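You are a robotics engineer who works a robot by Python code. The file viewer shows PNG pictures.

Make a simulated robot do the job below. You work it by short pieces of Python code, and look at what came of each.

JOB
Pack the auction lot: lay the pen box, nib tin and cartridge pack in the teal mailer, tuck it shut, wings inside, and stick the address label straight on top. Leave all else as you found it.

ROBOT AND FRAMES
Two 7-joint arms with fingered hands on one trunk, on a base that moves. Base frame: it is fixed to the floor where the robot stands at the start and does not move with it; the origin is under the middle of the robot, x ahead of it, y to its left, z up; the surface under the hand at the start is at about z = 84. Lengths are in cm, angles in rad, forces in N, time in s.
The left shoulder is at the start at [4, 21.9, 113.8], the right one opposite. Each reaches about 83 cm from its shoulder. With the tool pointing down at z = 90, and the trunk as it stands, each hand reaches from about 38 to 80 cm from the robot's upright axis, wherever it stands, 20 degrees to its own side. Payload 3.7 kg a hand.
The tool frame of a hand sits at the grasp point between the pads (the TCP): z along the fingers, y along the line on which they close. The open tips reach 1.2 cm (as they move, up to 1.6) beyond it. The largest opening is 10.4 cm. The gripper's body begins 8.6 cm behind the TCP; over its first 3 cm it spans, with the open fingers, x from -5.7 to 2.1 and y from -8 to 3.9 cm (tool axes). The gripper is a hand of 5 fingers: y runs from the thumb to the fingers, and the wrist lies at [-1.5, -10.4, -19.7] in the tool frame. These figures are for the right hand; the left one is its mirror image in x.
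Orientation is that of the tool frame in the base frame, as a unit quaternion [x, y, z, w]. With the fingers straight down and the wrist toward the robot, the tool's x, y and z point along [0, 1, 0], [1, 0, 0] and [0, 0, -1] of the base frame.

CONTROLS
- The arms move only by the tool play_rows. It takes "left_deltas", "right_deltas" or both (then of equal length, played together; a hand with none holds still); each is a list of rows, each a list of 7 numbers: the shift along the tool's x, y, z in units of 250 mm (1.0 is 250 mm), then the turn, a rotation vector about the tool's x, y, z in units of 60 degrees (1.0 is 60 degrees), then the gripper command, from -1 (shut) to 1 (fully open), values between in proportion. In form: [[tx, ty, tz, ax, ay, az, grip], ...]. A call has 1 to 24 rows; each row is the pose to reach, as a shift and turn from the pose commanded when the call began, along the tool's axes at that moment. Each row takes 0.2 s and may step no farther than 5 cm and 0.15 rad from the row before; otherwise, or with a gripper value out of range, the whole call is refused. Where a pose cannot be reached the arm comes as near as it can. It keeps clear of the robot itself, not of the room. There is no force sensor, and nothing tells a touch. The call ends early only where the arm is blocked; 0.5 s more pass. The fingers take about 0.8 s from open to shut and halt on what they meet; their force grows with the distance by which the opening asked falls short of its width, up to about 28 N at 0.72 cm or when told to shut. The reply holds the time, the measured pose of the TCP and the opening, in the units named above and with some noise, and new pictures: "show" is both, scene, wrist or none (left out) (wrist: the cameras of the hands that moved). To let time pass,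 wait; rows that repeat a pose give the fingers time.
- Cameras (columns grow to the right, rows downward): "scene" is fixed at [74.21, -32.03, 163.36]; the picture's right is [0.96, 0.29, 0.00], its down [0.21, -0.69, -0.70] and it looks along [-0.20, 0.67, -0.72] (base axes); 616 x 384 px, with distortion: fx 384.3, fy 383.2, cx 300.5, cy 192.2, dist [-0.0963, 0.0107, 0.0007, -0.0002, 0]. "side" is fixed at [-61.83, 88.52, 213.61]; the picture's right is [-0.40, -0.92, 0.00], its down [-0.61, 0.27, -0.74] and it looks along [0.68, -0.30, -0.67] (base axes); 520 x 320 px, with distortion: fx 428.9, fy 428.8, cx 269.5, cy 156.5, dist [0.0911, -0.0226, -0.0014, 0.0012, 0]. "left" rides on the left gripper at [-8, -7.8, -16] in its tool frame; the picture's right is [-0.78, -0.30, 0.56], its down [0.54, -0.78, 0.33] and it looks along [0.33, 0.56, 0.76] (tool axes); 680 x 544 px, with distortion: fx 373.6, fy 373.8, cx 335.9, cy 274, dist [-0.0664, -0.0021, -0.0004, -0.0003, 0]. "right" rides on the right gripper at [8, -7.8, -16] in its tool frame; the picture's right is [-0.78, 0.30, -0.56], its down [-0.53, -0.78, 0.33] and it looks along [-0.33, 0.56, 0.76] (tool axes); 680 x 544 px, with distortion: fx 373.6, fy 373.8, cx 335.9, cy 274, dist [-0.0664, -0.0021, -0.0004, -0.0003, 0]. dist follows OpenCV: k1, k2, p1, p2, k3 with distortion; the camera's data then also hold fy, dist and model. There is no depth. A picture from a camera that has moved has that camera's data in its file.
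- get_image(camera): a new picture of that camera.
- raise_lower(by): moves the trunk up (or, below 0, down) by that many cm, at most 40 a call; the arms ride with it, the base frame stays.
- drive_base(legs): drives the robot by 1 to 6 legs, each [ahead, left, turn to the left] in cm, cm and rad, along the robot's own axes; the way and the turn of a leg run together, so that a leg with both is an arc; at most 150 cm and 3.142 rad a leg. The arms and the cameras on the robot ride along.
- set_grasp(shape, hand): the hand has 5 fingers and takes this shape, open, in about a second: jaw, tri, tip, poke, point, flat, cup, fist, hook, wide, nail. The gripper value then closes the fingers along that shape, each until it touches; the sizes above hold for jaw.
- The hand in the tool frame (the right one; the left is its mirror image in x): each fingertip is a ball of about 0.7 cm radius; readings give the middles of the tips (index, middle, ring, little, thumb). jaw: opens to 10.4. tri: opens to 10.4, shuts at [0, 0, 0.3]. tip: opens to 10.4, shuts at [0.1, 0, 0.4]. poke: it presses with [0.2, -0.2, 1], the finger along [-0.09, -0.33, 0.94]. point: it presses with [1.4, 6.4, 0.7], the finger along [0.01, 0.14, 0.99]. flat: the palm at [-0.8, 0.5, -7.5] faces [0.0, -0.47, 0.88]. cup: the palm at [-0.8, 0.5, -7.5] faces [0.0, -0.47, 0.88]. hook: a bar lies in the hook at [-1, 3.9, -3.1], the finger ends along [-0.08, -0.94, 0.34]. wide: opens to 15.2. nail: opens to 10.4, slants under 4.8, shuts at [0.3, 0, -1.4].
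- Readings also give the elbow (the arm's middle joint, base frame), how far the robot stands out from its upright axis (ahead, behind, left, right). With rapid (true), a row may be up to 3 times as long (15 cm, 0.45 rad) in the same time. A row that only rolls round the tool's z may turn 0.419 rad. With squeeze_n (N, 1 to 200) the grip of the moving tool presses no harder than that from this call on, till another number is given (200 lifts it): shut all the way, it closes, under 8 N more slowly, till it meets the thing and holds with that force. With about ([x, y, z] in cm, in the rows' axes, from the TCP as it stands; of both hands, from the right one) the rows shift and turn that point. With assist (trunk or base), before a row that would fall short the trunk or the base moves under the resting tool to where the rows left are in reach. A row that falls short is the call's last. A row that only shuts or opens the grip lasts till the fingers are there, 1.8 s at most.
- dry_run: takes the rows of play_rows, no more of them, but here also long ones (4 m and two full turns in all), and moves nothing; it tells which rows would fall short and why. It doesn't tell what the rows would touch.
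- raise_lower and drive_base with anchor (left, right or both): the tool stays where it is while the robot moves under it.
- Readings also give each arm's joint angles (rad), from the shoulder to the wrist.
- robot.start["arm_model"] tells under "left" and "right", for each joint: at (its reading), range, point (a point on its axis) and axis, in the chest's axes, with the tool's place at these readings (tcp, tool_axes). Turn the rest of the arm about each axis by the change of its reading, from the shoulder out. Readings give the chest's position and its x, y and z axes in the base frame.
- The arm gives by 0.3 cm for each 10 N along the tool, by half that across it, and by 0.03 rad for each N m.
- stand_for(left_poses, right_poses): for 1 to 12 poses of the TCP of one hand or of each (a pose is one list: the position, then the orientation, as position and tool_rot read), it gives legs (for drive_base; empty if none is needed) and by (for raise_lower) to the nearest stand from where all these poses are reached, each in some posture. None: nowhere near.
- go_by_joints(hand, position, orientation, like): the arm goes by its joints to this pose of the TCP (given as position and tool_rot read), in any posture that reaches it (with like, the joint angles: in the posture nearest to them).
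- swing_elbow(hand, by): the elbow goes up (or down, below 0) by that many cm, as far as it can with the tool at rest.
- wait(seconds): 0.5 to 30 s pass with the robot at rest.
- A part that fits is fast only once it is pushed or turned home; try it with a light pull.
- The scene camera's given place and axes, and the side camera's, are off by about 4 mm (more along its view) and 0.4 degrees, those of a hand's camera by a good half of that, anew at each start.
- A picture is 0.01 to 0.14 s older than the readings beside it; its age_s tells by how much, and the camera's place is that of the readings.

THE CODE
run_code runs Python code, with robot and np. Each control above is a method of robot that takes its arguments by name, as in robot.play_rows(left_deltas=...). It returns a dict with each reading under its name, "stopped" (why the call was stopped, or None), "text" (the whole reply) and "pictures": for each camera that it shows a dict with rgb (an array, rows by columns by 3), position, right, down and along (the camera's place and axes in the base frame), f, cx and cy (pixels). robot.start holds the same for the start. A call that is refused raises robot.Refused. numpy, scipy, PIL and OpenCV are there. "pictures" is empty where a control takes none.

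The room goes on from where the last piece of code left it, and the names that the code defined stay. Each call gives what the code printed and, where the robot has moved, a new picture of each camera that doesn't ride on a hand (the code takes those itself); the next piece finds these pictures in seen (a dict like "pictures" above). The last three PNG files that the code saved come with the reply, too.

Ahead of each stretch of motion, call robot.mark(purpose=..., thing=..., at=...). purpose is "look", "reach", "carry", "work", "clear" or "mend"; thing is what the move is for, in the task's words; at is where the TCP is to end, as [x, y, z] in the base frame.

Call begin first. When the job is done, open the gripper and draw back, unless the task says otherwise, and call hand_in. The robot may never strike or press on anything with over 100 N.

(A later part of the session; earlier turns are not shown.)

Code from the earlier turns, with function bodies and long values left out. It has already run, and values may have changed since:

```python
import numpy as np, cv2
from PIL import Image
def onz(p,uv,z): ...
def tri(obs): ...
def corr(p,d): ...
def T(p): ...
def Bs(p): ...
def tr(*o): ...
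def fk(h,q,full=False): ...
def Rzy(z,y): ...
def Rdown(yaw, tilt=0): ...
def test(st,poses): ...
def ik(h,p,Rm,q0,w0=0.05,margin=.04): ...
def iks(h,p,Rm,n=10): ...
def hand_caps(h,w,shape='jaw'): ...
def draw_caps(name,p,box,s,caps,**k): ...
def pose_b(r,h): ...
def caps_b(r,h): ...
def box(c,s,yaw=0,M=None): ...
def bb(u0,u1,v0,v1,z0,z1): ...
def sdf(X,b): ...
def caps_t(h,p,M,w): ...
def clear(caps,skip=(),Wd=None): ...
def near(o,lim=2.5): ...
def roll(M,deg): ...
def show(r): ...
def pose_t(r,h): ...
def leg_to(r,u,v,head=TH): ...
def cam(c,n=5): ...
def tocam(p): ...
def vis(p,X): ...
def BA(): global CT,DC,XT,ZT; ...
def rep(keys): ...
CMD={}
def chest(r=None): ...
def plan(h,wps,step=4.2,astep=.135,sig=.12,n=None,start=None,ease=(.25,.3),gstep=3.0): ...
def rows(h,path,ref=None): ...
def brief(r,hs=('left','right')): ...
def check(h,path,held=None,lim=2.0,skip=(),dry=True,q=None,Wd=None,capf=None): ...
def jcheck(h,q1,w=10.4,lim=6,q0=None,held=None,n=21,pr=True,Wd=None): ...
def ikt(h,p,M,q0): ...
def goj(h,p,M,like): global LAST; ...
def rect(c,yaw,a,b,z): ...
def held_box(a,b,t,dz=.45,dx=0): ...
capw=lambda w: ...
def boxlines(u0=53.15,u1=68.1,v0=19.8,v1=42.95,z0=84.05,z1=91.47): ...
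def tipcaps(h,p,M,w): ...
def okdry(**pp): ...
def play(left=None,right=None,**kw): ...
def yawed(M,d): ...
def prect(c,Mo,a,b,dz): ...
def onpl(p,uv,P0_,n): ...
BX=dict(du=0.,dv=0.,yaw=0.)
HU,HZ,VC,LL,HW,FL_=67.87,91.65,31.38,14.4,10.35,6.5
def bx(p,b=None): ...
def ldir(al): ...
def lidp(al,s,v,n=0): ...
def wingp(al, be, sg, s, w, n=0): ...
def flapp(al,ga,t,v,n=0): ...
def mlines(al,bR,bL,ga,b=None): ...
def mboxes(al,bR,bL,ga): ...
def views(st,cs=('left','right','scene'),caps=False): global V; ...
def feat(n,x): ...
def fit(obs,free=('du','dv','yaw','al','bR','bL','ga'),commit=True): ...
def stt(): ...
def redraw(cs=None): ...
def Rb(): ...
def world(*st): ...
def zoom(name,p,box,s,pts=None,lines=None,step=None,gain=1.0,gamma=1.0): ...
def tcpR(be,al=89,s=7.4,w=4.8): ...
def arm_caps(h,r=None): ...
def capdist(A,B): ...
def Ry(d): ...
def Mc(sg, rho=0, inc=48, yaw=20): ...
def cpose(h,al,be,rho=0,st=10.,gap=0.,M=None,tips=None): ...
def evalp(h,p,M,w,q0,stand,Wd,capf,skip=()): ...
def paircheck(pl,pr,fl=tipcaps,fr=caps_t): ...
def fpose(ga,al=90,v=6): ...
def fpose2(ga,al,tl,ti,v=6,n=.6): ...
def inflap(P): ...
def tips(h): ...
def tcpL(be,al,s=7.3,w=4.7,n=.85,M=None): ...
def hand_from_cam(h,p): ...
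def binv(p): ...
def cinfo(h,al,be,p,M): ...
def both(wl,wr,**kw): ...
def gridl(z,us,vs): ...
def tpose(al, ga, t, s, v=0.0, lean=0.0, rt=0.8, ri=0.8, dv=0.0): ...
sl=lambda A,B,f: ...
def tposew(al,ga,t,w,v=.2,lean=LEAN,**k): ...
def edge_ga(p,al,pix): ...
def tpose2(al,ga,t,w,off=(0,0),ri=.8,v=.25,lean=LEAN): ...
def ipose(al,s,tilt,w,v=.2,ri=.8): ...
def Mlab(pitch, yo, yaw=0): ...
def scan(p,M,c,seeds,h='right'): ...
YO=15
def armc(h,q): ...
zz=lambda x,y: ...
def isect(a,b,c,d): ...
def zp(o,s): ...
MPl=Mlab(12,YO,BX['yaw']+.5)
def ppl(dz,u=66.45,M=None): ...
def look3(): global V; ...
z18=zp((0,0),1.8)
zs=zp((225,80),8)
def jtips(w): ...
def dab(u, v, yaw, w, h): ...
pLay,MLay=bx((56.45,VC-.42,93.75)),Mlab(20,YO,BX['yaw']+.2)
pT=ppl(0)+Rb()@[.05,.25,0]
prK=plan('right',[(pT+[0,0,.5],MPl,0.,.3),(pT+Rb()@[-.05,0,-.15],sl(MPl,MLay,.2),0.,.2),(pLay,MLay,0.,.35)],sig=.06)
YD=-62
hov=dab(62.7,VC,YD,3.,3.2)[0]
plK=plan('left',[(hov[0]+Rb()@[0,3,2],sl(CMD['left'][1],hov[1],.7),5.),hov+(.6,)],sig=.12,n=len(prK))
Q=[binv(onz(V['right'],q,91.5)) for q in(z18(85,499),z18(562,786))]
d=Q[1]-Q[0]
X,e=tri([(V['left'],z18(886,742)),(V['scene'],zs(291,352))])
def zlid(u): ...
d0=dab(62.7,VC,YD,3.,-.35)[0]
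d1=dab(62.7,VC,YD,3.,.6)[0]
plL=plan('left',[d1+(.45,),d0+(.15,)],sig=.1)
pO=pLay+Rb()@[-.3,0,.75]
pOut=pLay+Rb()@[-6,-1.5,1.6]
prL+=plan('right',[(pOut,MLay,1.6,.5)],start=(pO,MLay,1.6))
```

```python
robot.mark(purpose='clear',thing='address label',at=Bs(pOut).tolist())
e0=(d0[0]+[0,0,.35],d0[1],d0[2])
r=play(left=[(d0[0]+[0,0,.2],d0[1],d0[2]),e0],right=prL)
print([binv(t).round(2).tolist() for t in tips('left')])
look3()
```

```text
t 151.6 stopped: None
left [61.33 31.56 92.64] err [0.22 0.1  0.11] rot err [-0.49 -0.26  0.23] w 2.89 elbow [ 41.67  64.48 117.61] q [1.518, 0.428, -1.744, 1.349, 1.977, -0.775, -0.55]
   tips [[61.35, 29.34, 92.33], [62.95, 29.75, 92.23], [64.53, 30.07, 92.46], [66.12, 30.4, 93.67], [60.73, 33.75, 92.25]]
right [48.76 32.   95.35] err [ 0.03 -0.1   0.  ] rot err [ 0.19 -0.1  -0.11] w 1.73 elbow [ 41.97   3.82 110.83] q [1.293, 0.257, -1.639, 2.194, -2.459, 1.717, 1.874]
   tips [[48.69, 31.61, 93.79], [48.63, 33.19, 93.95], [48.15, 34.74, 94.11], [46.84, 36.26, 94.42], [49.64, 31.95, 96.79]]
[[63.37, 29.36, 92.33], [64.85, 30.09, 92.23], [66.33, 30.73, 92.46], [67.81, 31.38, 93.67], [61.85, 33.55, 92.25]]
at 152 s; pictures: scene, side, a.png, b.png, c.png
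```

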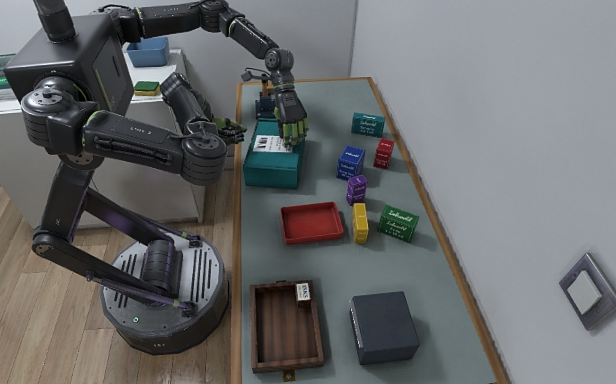

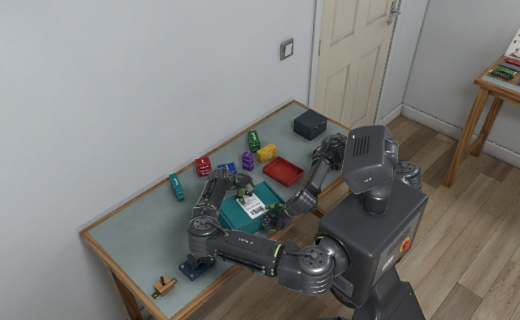

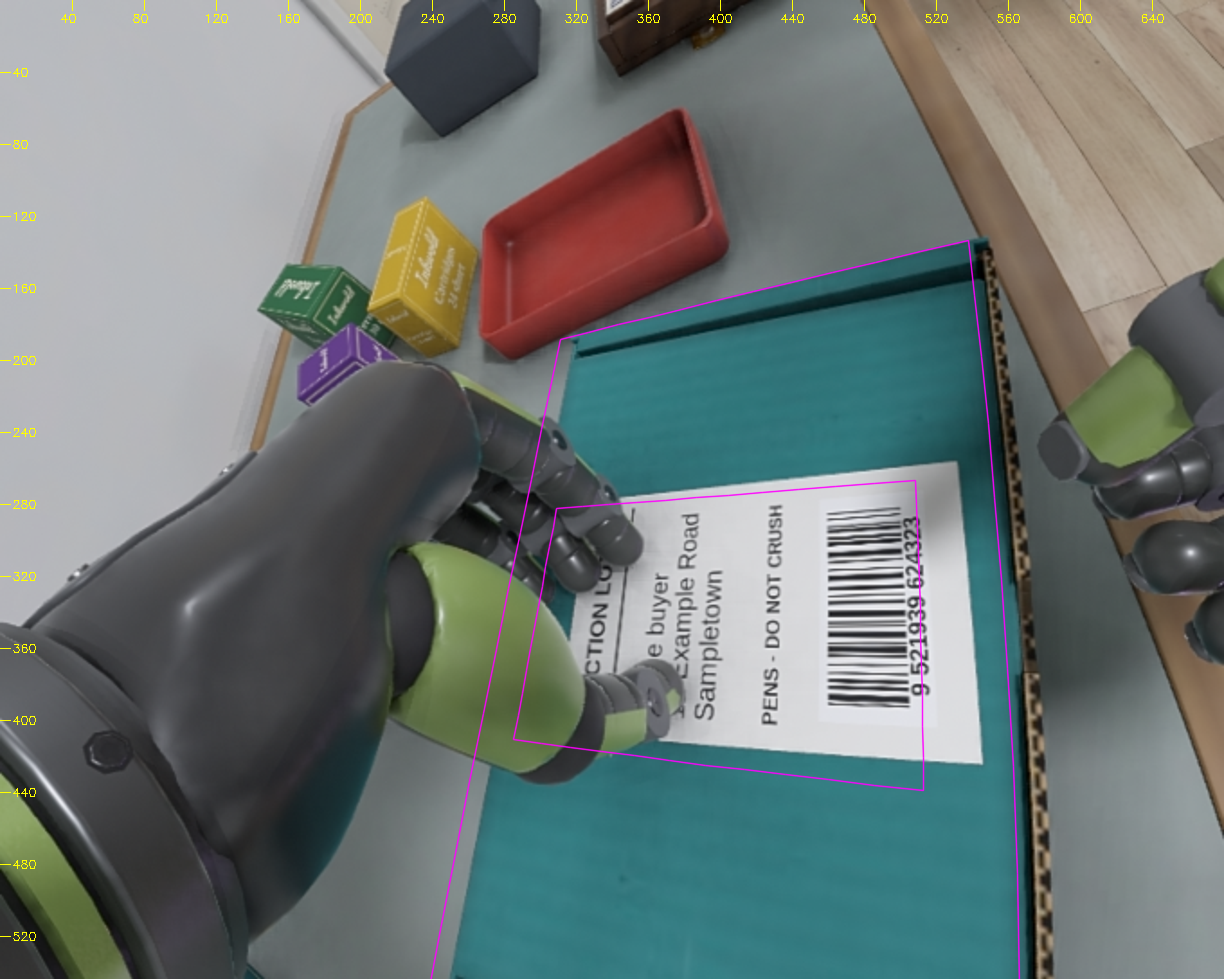

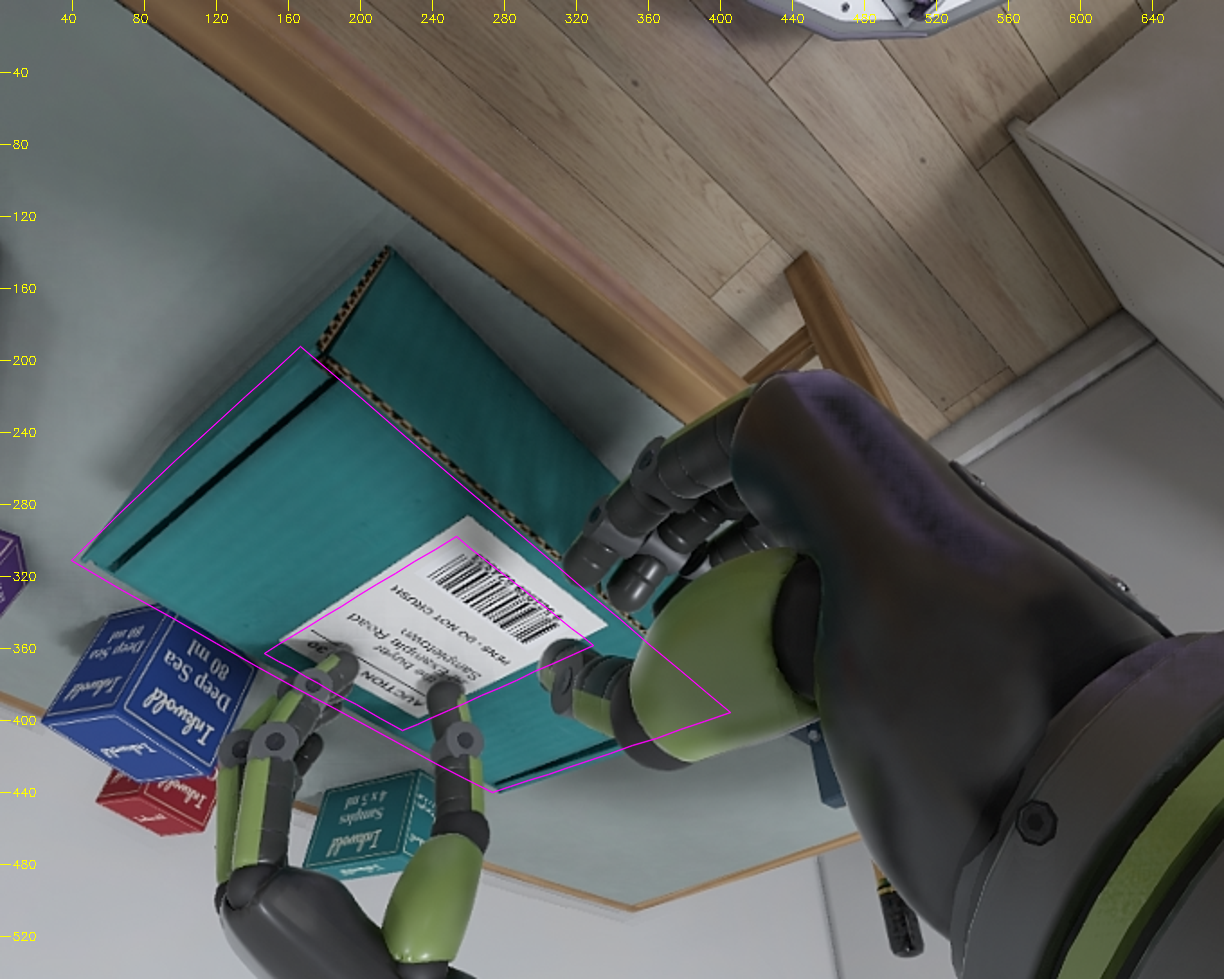

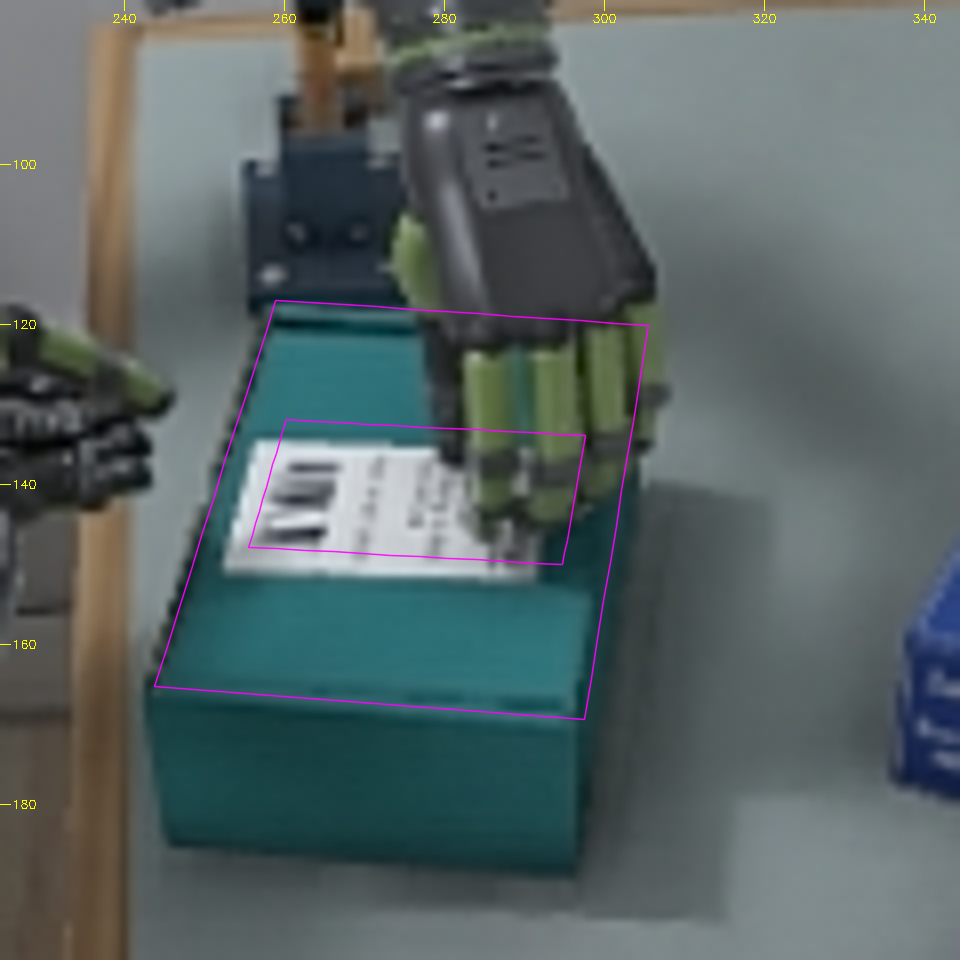

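```python
BX0=dict(BX)
x=fit({'left':[('FR',(988,237)),('BR',(575,337))],'right':[('FR',(314,347)),('BR',(82,563)),('BL',(500,792))]},free=('du','dv','yaw'),commit=False) if False else None
def rep(c,pts,z):
    return np.array([binv(onz(V[c],z18(*q),z)) for q in pts])
ang=lambda a,b:round(float(np.degrees(np.arctan2((b-a)[1],(b-a)[0]))),2)
for z in(91.2,91.5):
    Q=rep('left',[(958,461),(982,763),(665,741),(625,496)],z);print('left',z,Q[:,:2].round(2).tolist(),'near edge',ang(Q[0],Q[1])-90,'left edge',ang(Q[1],Q[2]),'right edge',ang(Q[0],Q[3]),np.linalg.norm(Q[0]-Q[1]))
    Q=rep('right',[(470,516),(607,627),(280,641),(421,717)],z);print('right',z,Q[:,:2].round(2).tolist(),'near edge',ang(Q[0],Q[1])-90,'right edge',ang(Q[0],Q[2]),'far',ang(Q[2],Q[3])-90,np.linalg.norm(Q[0]-Q[1]),np.linalg.norm(Q[0]-Q[2]))
Q=rep('left',[(988,237),(575,337),(992,262),(1053,975)],91.47);print('box left cam',Q[:,:2].round(2).tolist(),ang(Q[0],Q[1]),ang(Q[2],Q[3])-90)
Q=rep('right',[(314,349),(82,563),(500,792)],91.47);print('box right cam',Q[:,:2].round(2).tolist(),ang(Q[0],Q[1]),ang(Q[1],Q[2])-90)
print(tri([(V['left'],z18(958,461)),(V['right'],z18(470,516))]),tri([(V['left'],z18(982,763)),(V['right'],z18(607,627))]))
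zoom('a.png',V['left'],(280,200,620,480),3.5,gamma=.8,step=20)
zoom('b.png',V['right'],(130,250,380,440),4.8,gamma=.8,step=20)
```

```text
left 91.2 [[53.94, 26.99], [53.77, 34.5], [61.62, 34.71], [64.09, 27.07]] near edge 1.3100000000000023 left edge 1.53 right edge 0.44 7.50907343395546
right 91.2 [[54.14, 27.34], [54.07, 34.91], [65.98, 27.81], [65.59, 35.46]] near edge 0.5100000000000051 right edge 2.26 far 2.9000000000000057 7.5714078280195025 11.85222350332879
left 91.5 [[53.92, 27.14], [53.76, 34.52], [61.47, 34.72], [63.89, 27.22]] near edge 1.3100000000000023 left edge 1.53 right edge 0.44 7.381020925102703
right 91.5 [[53.89, 27.16], [53.83, 34.59], [65.51, 27.62], [65.13, 35.13]] near edge 0.5100000000000051 right edge 2.26 far 2.9000000000000057 7.431056157426657 11.632518079091062
box left cam [[52.61, 19.85], [67.36, 19.9], [52.59, 20.82], [52.54, 38.42]] 0.2 0.1599999999999966
box right cam [[52.92, 20.1], [67.93, 20.15], [67.68, 43.18]] 0.21 0.6200000000000045
(array([51.64, 29.13, 91.5 ]), array([0.02, 0.02])) (array([53.01, 36.37, 91.57]), array([0.01, 0.01]))
at 152 s; pictures: a.png, b.png
```

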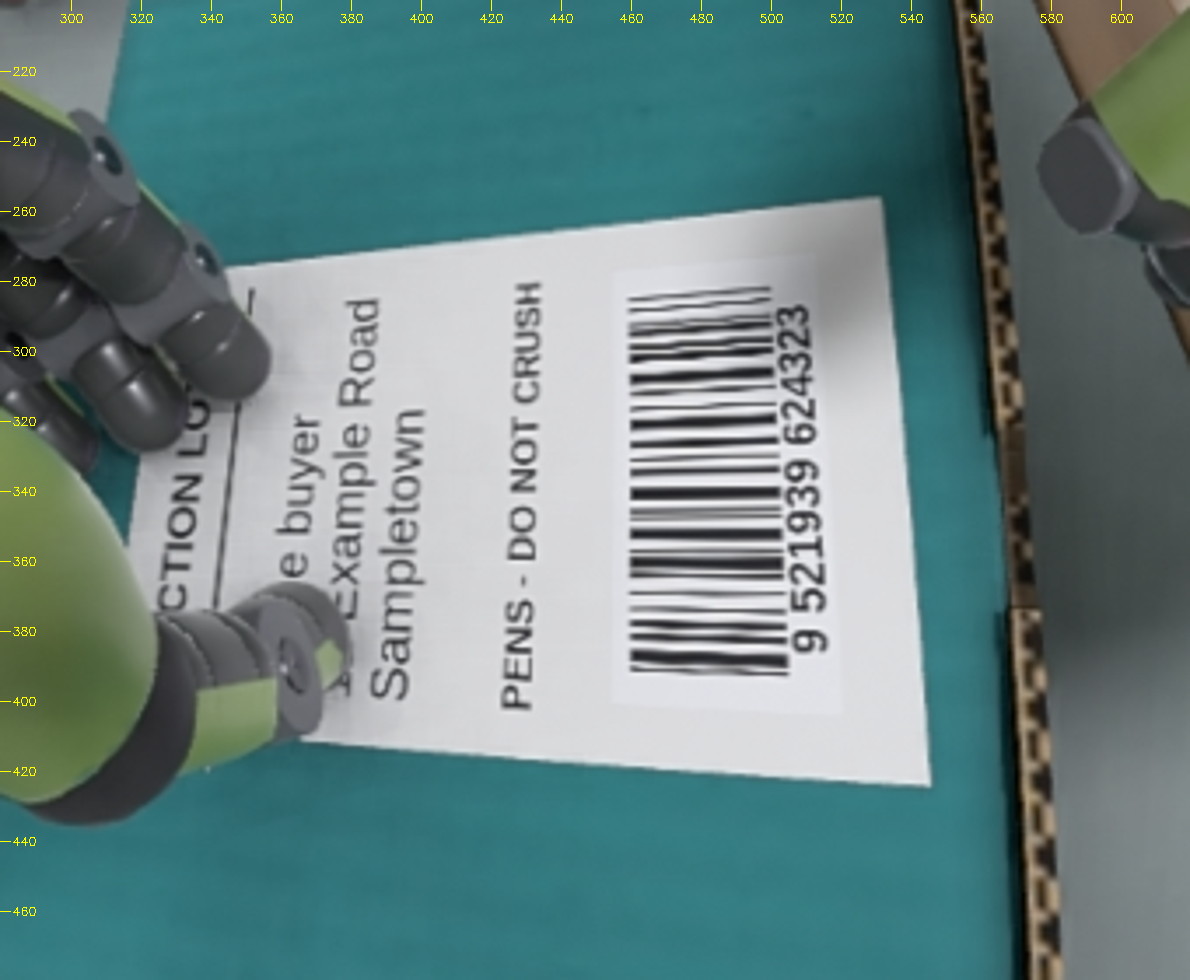

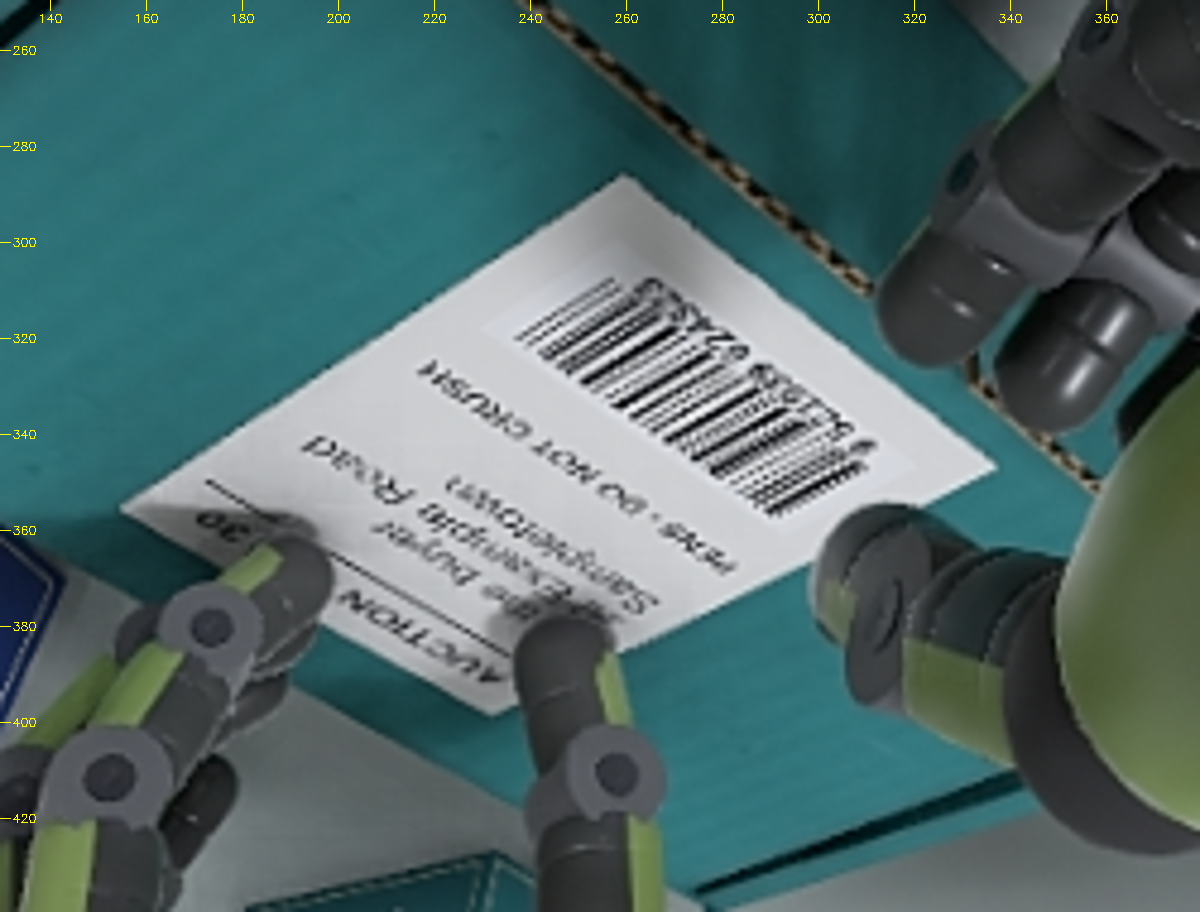

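```python
sh=Rb()@np.array([-.42,.12,0]);BX.update(du=BX['du']+sh[0],dv=BX['dv']+sh[1],yaw=BX['yaw']+.25)
LCn=np.array([60.05,30.9]);gu,gv=np.meshgrid(np.linspace(-5.73,5.73,13),np.linspace(-3.8,3.8,9));G=np.c_[gu.ravel(),gv.ravel()]+LCn
def dpts(u,v,yaw,w):
    a=np.radians(yaw);y=np.array([np.cos(a),np.sin(a)]);x=np.array([-y[1],y[0]]);Tq=jtips(w);return np.array([u,v])+Tq[:,:1]*x+Tq[:,1:2]*y
cur=binv(CMD['left'][0]);P0=dpts(cur[0],cur[1],YD,3.);print(P0.round(1).tolist())
from scipy.optimize import minimize
def cost(x,yaw,w):
    P=np.vstack([P0]+[dpts(u,v,yaw,w) for u,v in x.reshape(-1,2)]);d=np.linalg.norm(G[:,None]-P[None],axis=2).min(1)
    return (d**4).mean()**.25+5*np.clip(54.6-P[:,0],0,9).sum()+5*np.clip(P[:,0]-67.5,0,9).sum(),d,P
rng=np.random.default_rng(0);best={}
for N in(4,5):
  for yaw,w in[(-62,3.),(-62,1.5),(-45,3.),(-75,3.)]:
    b=None
    for k in range(14):
        x0=(LCn+rng.uniform(-1,1,(N,2))*[5,3]).ravel();s=minimize(lambda x:cost(x,yaw,w)[0],x0,method='Powell',options=dict(maxiter=6))
        if b is None or s.fun<b.fun: b=s
    c,d,P=cost(b.x,yaw,w);best[N,yaw,w]=b.x.reshape(-1,2);print(N,yaw,w,round(c,2),'max',d.max().round(2),'mean',d.mean().round(2),b.x.reshape(-1,2).round(1).tolist())
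```

```text
[[63.6, 29.1], [65.1, 29.9], [66.6, 30.6], [62.1, 33.2]]
4 -62 3.0 1.37 max 2.3 mean 1.08 [[55.7, 29.8], [61.1, 33.7], [56.1, 33.2], [61.1, 28.8]]
4 -62 1.5 1.24 max 2.07 mean 1.01 [[56.1, 33.0], [62.1, 33.5], [61.6, 28.4], [55.6, 28.8]]
4 -45 3.0 1.38 max 2.18 mean 1.09 [[56.4, 27.6], [61.2, 33.0], [62.0, 28.6], [56.9, 32.0]]
4 -75 3.0 1.38 max 2.29 mean 1.1 [[62.9, 35.1], [55.4, 31.1], [59.0, 31.1], [61.5, 29.4]]
5 -62 3.0 1.2 max 2.19 mean 0.96 [[61.7, 34.1], [55.7, 35.0], [61.7, 28.6], [55.7, 29.0], [55.9, 32.2]]
5 -62 1.5 1.11 max 1.81 mean 0.91 [[55.5, 28.6], [56.1, 34.0], [55.9, 31.3], [62.1, 33.5], [61.6, 28.4]]
5 -45 3.0 1.2 max 1.97 mean 0.97 [[57.1, 33.0], [61.1, 33.1], [57.0, 27.0], [62.7, 28.2], [56.9, 30.1]]
5 -75 3.0 1.14 max 1.82 mean 0.93 [[62.9, 35.1], [55.5, 32.2], [59.1, 31.6], [61.4, 29.4], [55.6, 29.7]]
at 152 s; pictures: none, as the robot has not moved
```

```python
def zlid(u): return 91.72-(67.9-u)*np.tan(np.radians(2.7))
wD=1.5
def dabs(frm,L):
    out=[];a=np.array(frm,float)
    for b in L:
        b=np.array(b,float);D=lambda q,h:dab(q[0],q[1],YD,wD,h)[0]
        out+=[D(a,1.0),D(a+(b-a)*.45,1.7),D(a+(b-a)*.97,1.1),D(b,.15),D(b,-.35),D(b,-.35)];a=b
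    return out
cur=binv(CMD['left'][0])
plM=dabs(cur[:2],[(61.9,28.7),(62.1,33.4),(58.6,31.2)]);plM[0]=(plM[0][0],plM[0][1],3.)
p0r,M0r=CMD['right'];MR=Mlab(14,YO,-14);pRest=np.array([44.,6,103])
prM=plan('right',[(p0r+[-2.5,-6,2.5],M0r,4.),(pRest,MR,10.4)],sig=.15)
check('left',plM,lim=2,Wd=world());check('right',prM,lim=5,Wd=world());paircheck(plM,prM,fl=caps_t)
print([binv(p).round(1).tolist() for p,M,w in plM])
```

```text
left 18 rows; ik err 0.0 q end [ 1.54  0.54 -1.82  1.6   1.86 -0.65 -0.4 ] elbow [ 40.24  67.78 118.63] 
   near {'lid': (-0.9, 'f1', 16), 'back': (1.4, 'f3', 10)}
   dry: every row is in reach
right 9 rows; ik err 6.63 q end [ 0.5   0.94 -0.21  2.47 -2.03  1.86  0.92] elbow [ 23.18 -16.21 104.02] 
   near {'front': (2.7, 'f0', 0), 'lid': (2.9, 'f0', 0), 'flap': (2.9, 'f0', 0), 'sideR': (4.3, 'f0', 2)}
   dry: right hand would fall short: row 4, 5, 6, 7, 8, 9 (row 4: joint 4 at its end (1 is at the shoulder); short by 2.1 cm and 0.017 rad; the last pose is in reach with the trunk moved by -20.0 cm; with assist the robot looks for a place from which the rows are in reach)
pair [9.5, 10.0, 9.7, 11.4, 14.2, 17.1, 19.6, 23.5, 26.2, 26.3, 26.3, 26.3, 26.3, 24.7, 22.8, 22.6, 22.7, 22.7]
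[[63.1, 31.2, 93.6], [62.6, 30.1, 94.3], [61.9, 28.8, 93.6], [61.9, 28.7, 92.7], [61.9, 28.7, 92.2], [61.9, 28.7, 92.2], [61.9, 28.7, 93.5], [62.0, 30.8, 94.2], [62.1, 33.3, 93.6], [62.1, 33.4, 92.7], [62.1, 33.4, 92.2], [62.1, 33.4, 92.2], [62.1, 33.4, 93.5], [60.5, 32.4, 94.2], [58.7, 31.3, 93.5], [58.6, 31.2, 92.5], [58.6, 31.2, 92.0], [58.6, 31.2, 92.0]]
at 152 s; pictures: scene, side
```

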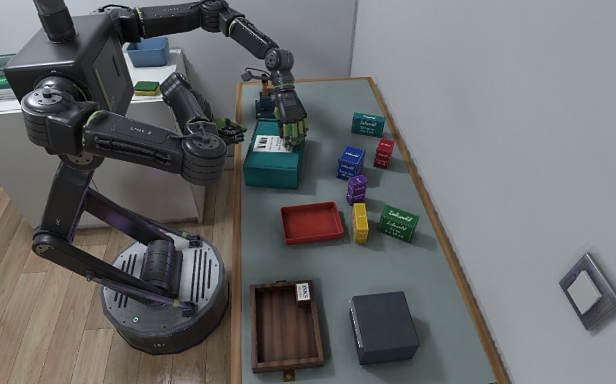

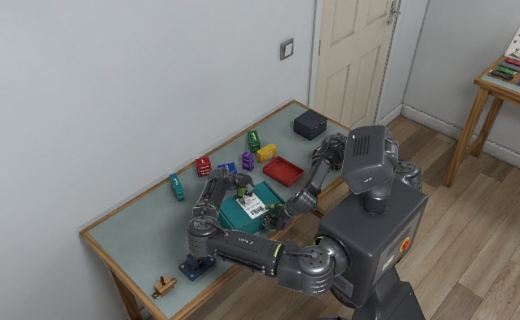

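```python
MR=Mlab(20,YO,0);pRest=np.array([52.,5,103])
prM=plan('right',[(p0r+[-.3,-7,4],sl(M0r,MR,.3),4.),(pRest,MR,10.4)],sig=.15)
check('right',prM,lim=5,Wd=world());paircheck(plM,prM,fl=caps_t)
robot.mark(purpose='work',thing='address label',at=Bs(plM[-1][0]).tolist())
r=play(left=plM,right=prM)
print([binv(t).round(2).tolist() for t in tips('left')])
TG=[bx([(54.3,27.1,91.5),(65.8,27.1,91.7),(65.8,34.7,91.7),(54.3,34.7,91.5),(54.3,27.1,91.5)])]
RIM=[bx([(53.15,19.8,91.47),(68.1,19.8,91.47),(68.1,42.95,91.47),(53.15,42.95,91.47),(53.15,19.8,91.47)])]
look3()
```

```text
right 9 rows; ik err 0.44 q end [ 1.33  1.41 -1.33  2.39 -1.95  1.12  0.84] elbow [ 19.33 -21.83 118.58] 
   near {'front': (2.6, 'f0', 0), 'lid': (2.7, 'f0', 0), 'flap': (2.8, 'f0', 0), 'sideR': (4.0, 'f0', 2), 'wingR2': (4.7, 'f0', 2)}
   dry: every row is in reach
pair [9.1, 8.5, 7.3, 8.6, 11.3, 13.6, 16.4, 20.6, 23.7, 23.8, 23.9, 23.9, 23.8, 22.4, 20.8, 20.8, 20.8, 20.8]
t 156.3 stopped: None
left [56.74 32.25 92.46] err [ 0.07 -0.07  0.45] rot err [0.2  0.07 0.44] w 1.53 elbow [ 40.65  68.14 119.47] q [1.58, 0.536, -1.838, 1.607, 1.868, -0.644, -0.374]
   tips [[56.6, 30.67, 92.22], [58.29, 31.11, 92.15], [59.74, 31.62, 92.3], [61.39, 31.89, 93.49], [56.26, 33.64, 92.08]]
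right [ 51.89   5.07 102.95] err [-0.11  0.07 -0.05] rot err [ 0.24  0.12 -0.14] w 9.49 elbow [ 19.13 -21.51 119.14] q [1.48, 1.422, -1.477, 2.395, -1.937, 1.1, 0.845]
   tips [[50.32, 4.61, 97.36], [49.95, 6.28, 97.36], [49.21, 7.73, 97.55], [47.15, 8.76, 98.65], [54.12, 5.01, 108.61]]
[[58.86, 29.57, 92.22], [60.42, 30.34, 92.15], [61.74, 31.13, 92.3], [63.3, 31.73, 93.49], [57.93, 32.41, 92.08]]
at 162 s; pictures: scene, side, a.png, b.png, c.png
```

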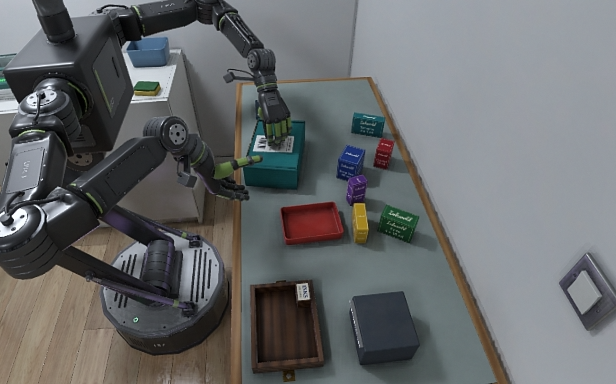

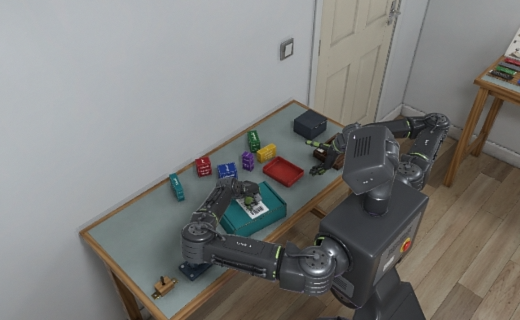

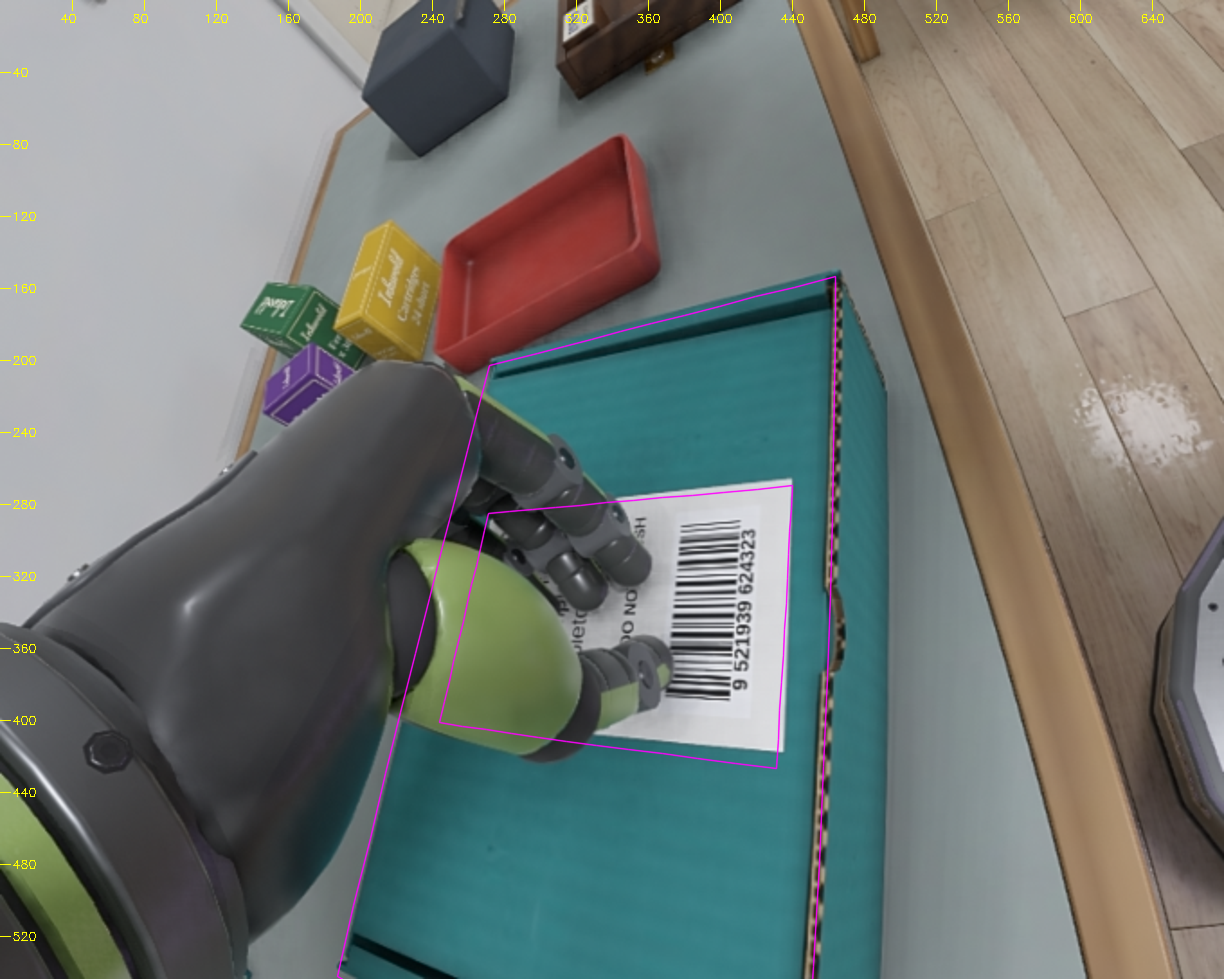

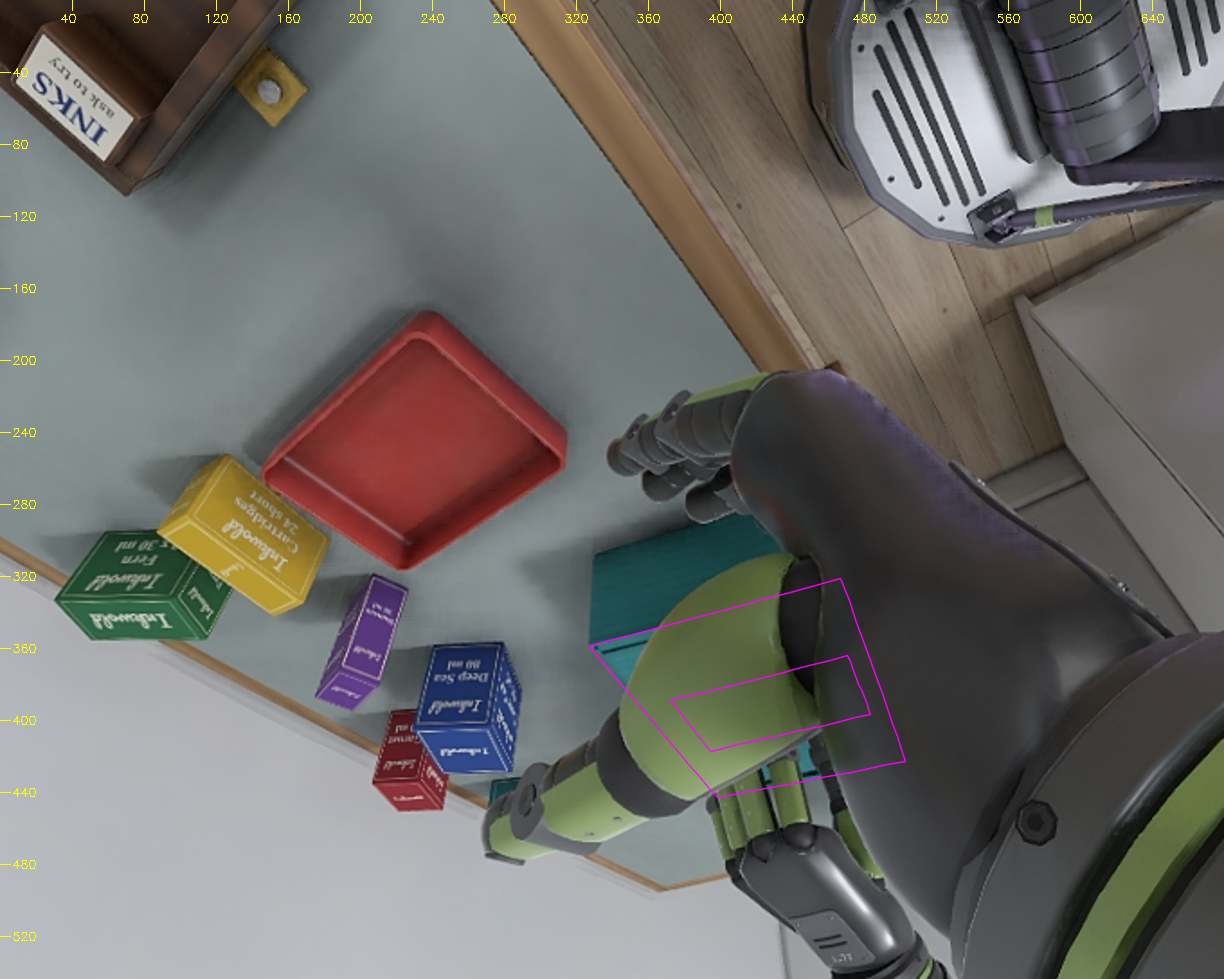

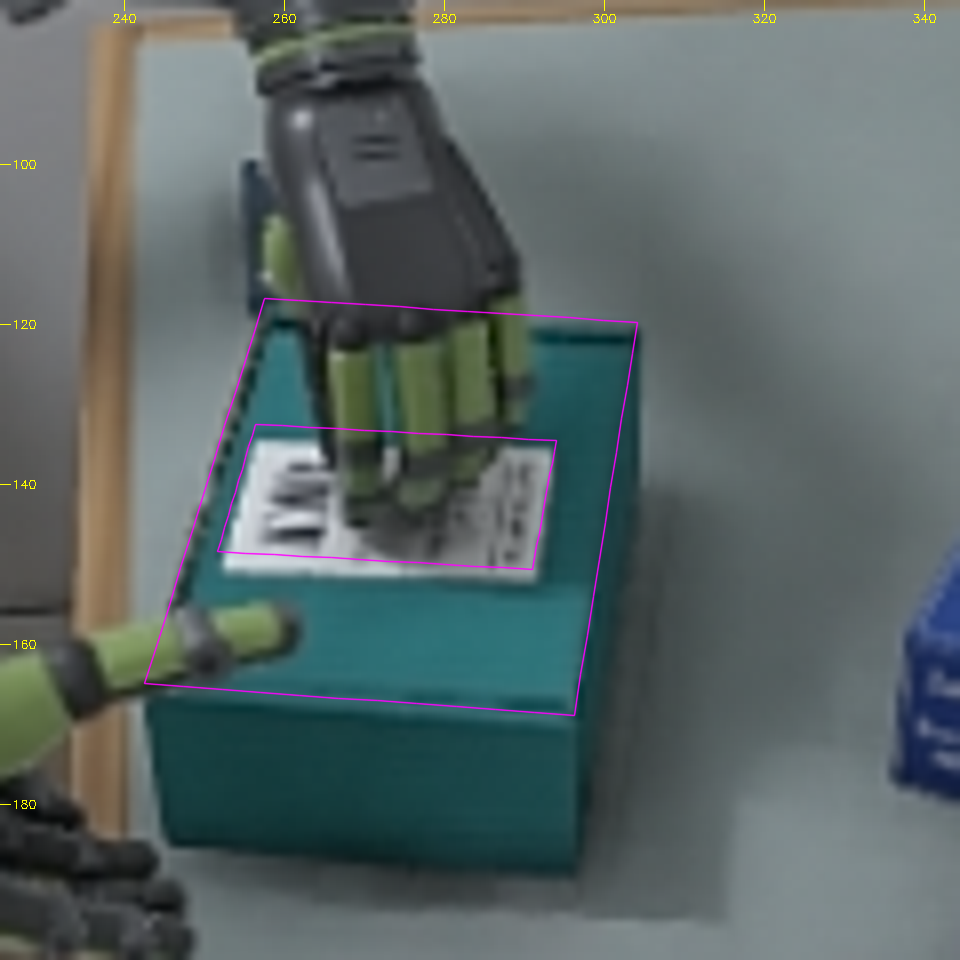

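```python
plN=dabs((58.6,31.2),[(55.7,28.7),(55.9,33.0)])
pe,Me,_=plN[-1];MF2=Rb()@Rdown(-50,15);pF2=np.array([55.,47,107])
plO=plan('left',[(pe+[0,0,3],Me,wD,.6),(pe+[0,5,9],sl(Me,MF2,.4),6.),(pF2,MF2,10.4)],start=plN[-1],sig=.08)
check('left',plN+plO,lim=4,Wd=world());paircheck(plN+plO,prM[-1:],fl=caps_t)
r=play(left=plN)
print([binv(t).round(2).tolist() for t in tips('left')])
robot.mark(purpose='clear',thing='teal mailer',at=Bs(pF2).tolist())
r=play(left=plO)
V={c:cam(c,5) for c in('left','scene','side')}
zoom('a.png',V['left'],(0,0,680,544),1.8,gamma=.85,step=40)
zoom('b.png',V['scene'],(225,80,345,200),8,gamma=.8,step=20)
zoom('c.png',V['side'],(190,160,310,260),8,gamma=.8,step=20)
```

```text
left 20 rows; ik err 0.0 q end [ 1.78  1.12 -1.7   1.93  2.01 -0.73 -0.42] elbow [ 27.26  80.66 122.6 ] 
   near {'lid': (-0.9, 'th', 4), 'flap': (0.6, 'th', 4), 'front': (0.7, 'th', 4), 'tin': (3.2, 'f1', 4), 'pack': (3.3, 'f1', 10)}
   dry: every row is in reach
pair [20.7, 19.4, 17.9, 17.9, 17.9, 17.9, 17.8, 19.8, 22.0, 22.1, 22.2, 22.2, 22.1, 22.3, 23.9, 26.2, 28.5, 31.3, 33.2, 33.9]
t 166.9 stopped: None
left [54.34 34.78 92.43] err [-0.05  0.16  0.54] rot err [ 0.08 -0.04  0.44] w 1.57 elbow [ 38.63  70.76 119.34] q [1.588, 0.637, -1.852, 1.733, 1.819, -0.63, -0.337]
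   tips [[54.21, 33.2, 92.2], [55.83, 33.67, 92.22], [57.34, 34.15, 92.27], [58.99, 34.43, 93.47], [53.85, 36.25, 92.06]]
[[56.0, 31.56, 92.2], [57.5, 32.35, 92.22], [58.88, 33.13, 92.27], [60.44, 33.73, 93.47], [55.04, 34.48, 92.06]]
t 169.3 stopped: None
left [ 55.    47.15 106.89] err [-0.    0.15 -0.11] rot err [0.3  0.18 0.21] w 9.81 elbow [ 27.27  81.08 122.59] q [1.766, 1.122, -1.682, 1.944, 1.977, -0.737, -0.393]
   tips [[57.08, 42.12, 107.88], [58.65, 42.67, 107.97], [60.07, 43.53, 108.29], [61.13, 44.85, 110.16], [52.22, 52.11, 105.23]]
at 174 s; pictures: scene, side, a.png, b.png, c.png
```

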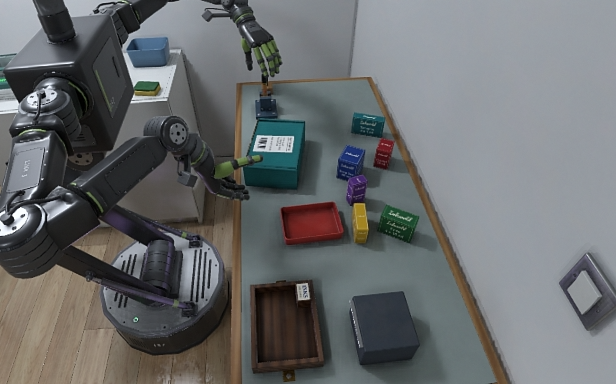

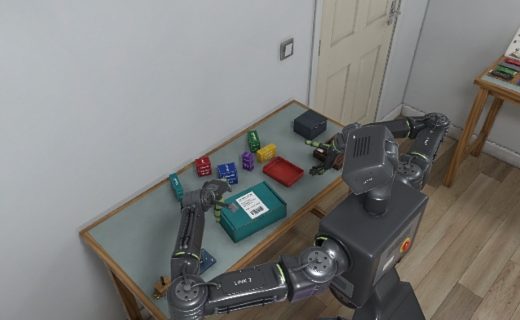

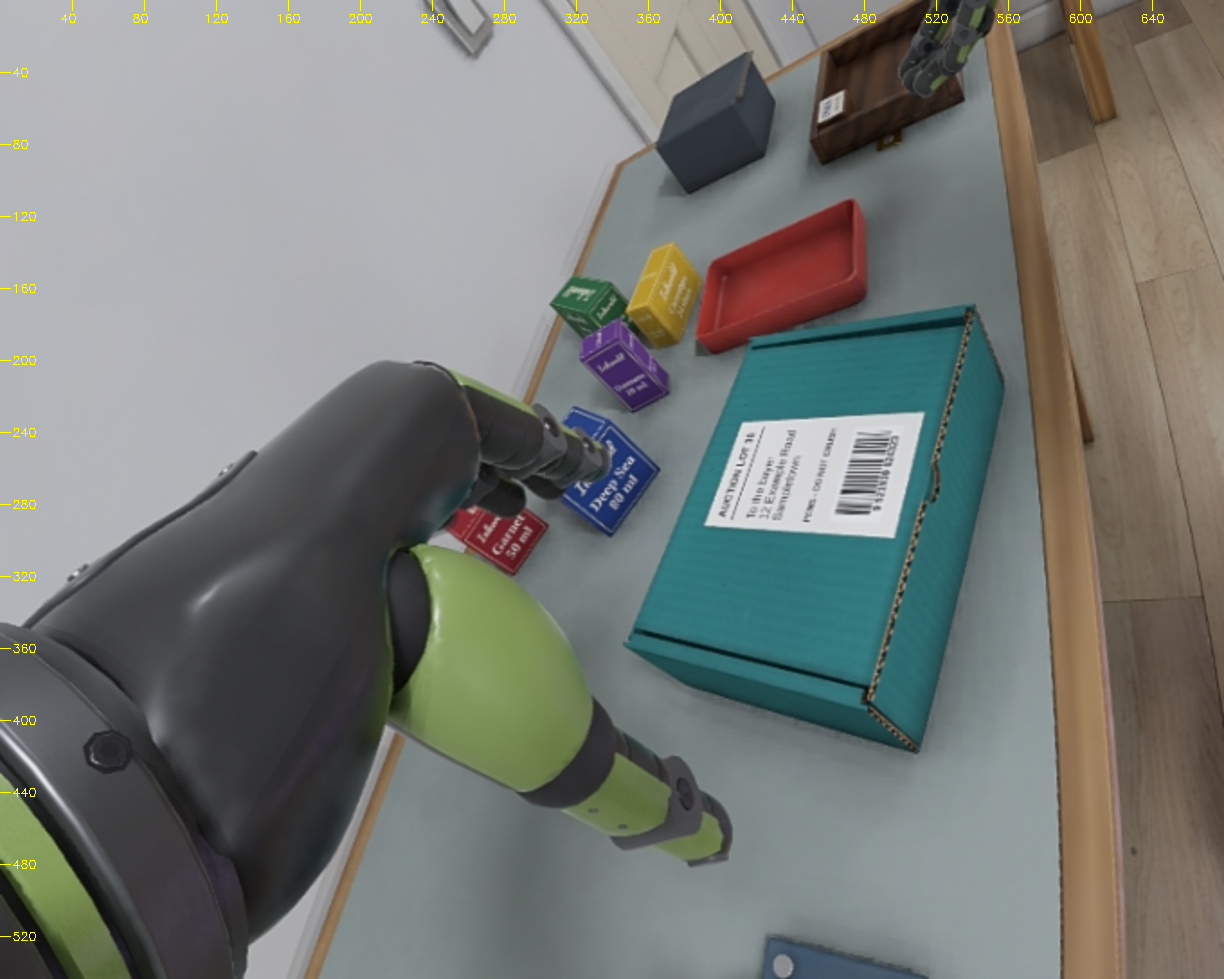

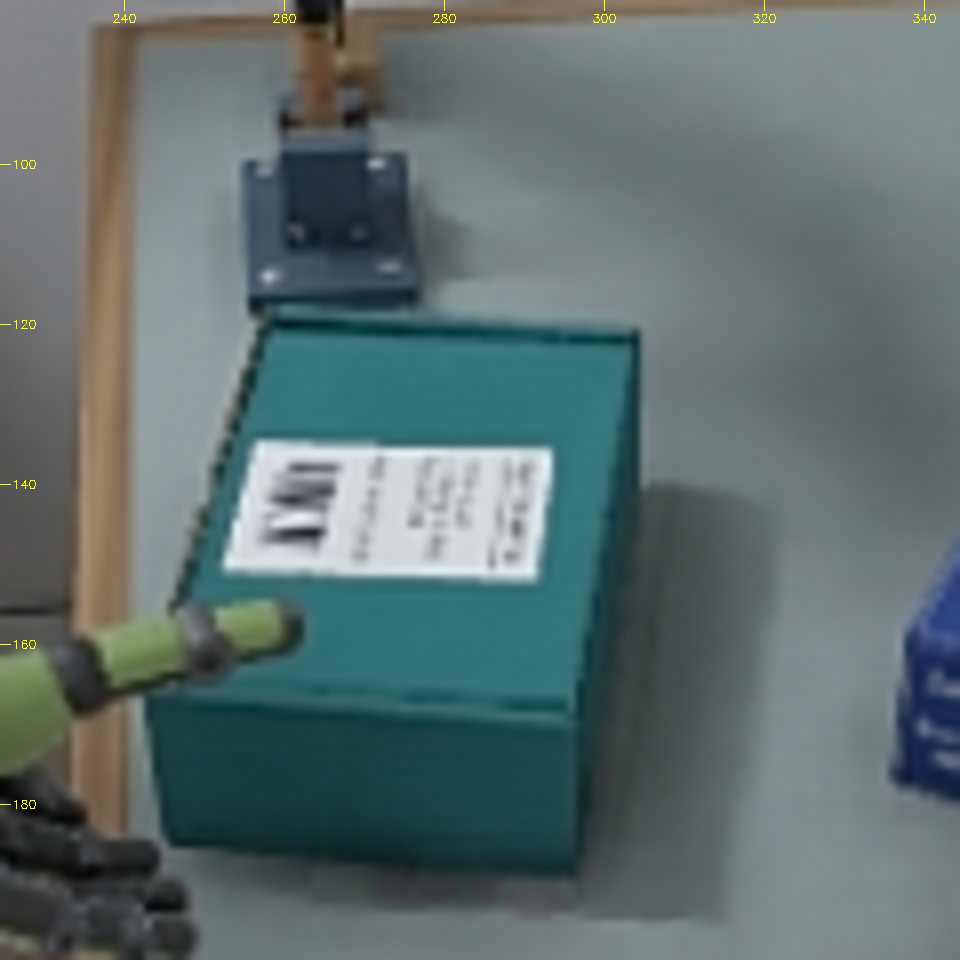

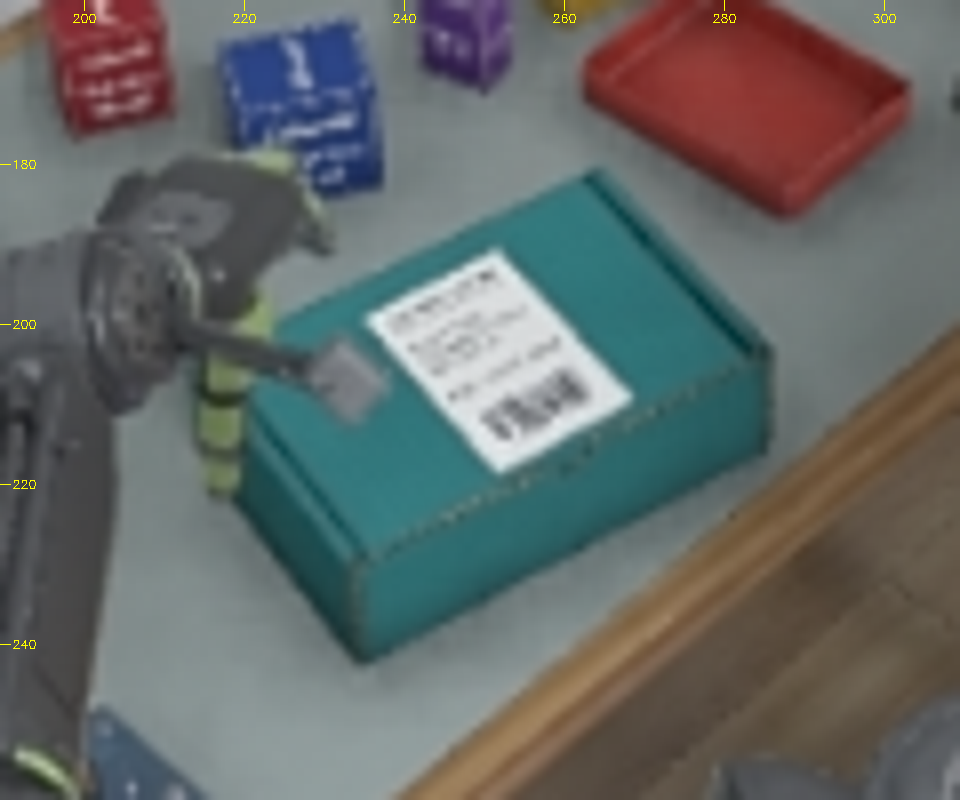

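```python
Q=np.array([onz(V['left'],z18(*q),z) for q,z in[((924,412),91.45),((743,423),91.65),((705,525),91.65),((894,537),91.45)]])
Bq=np.array([onz(V['left'],z18(*q),91.47) for q in[(974,305),(750,338),(626,645),(866,705)]])
print('label edges',[ang(Q[i],Q[(i+1)%4]) for i in range(4)],'box edges',[ang(Bq[i],Bq[(i+1)%4]) for i in range(4)])
print('label',np.array([binv(q) for q in Q])[:,:2].round(2).tolist(),'box',np.array([binv(q) for q in Bq])[:,:2].round(2).tolist())
zoom('a.png',V['left'],(330,150,580,430),4,gamma=.85)
s0=robot.start['pictures']['scene']['rgb'];s1=V['scene']['rgb'].astype(np.uint8)
im=np.concatenate([s0[50:384,210:470],s1[50:384,210:470]],1);Image.fromarray(im).resize((im.shape[1]*3,im.shape[0]*3),Image.BICUBIC).save('b.png')
```

```text
label edges [-10.67, 79.33, 169.3, -100.29] box edges [-12.42, 78.58, 168.62, -102.28]
label [[54.47, 26.76], [65.83, 26.96], [65.7, 34.46], [54.29, 34.27]] box [[53.19, 19.48], [68.25, 19.28], [68.16, 42.64], [53.44, 42.57]]
at 174 s; pictures: a.png, b.png
```

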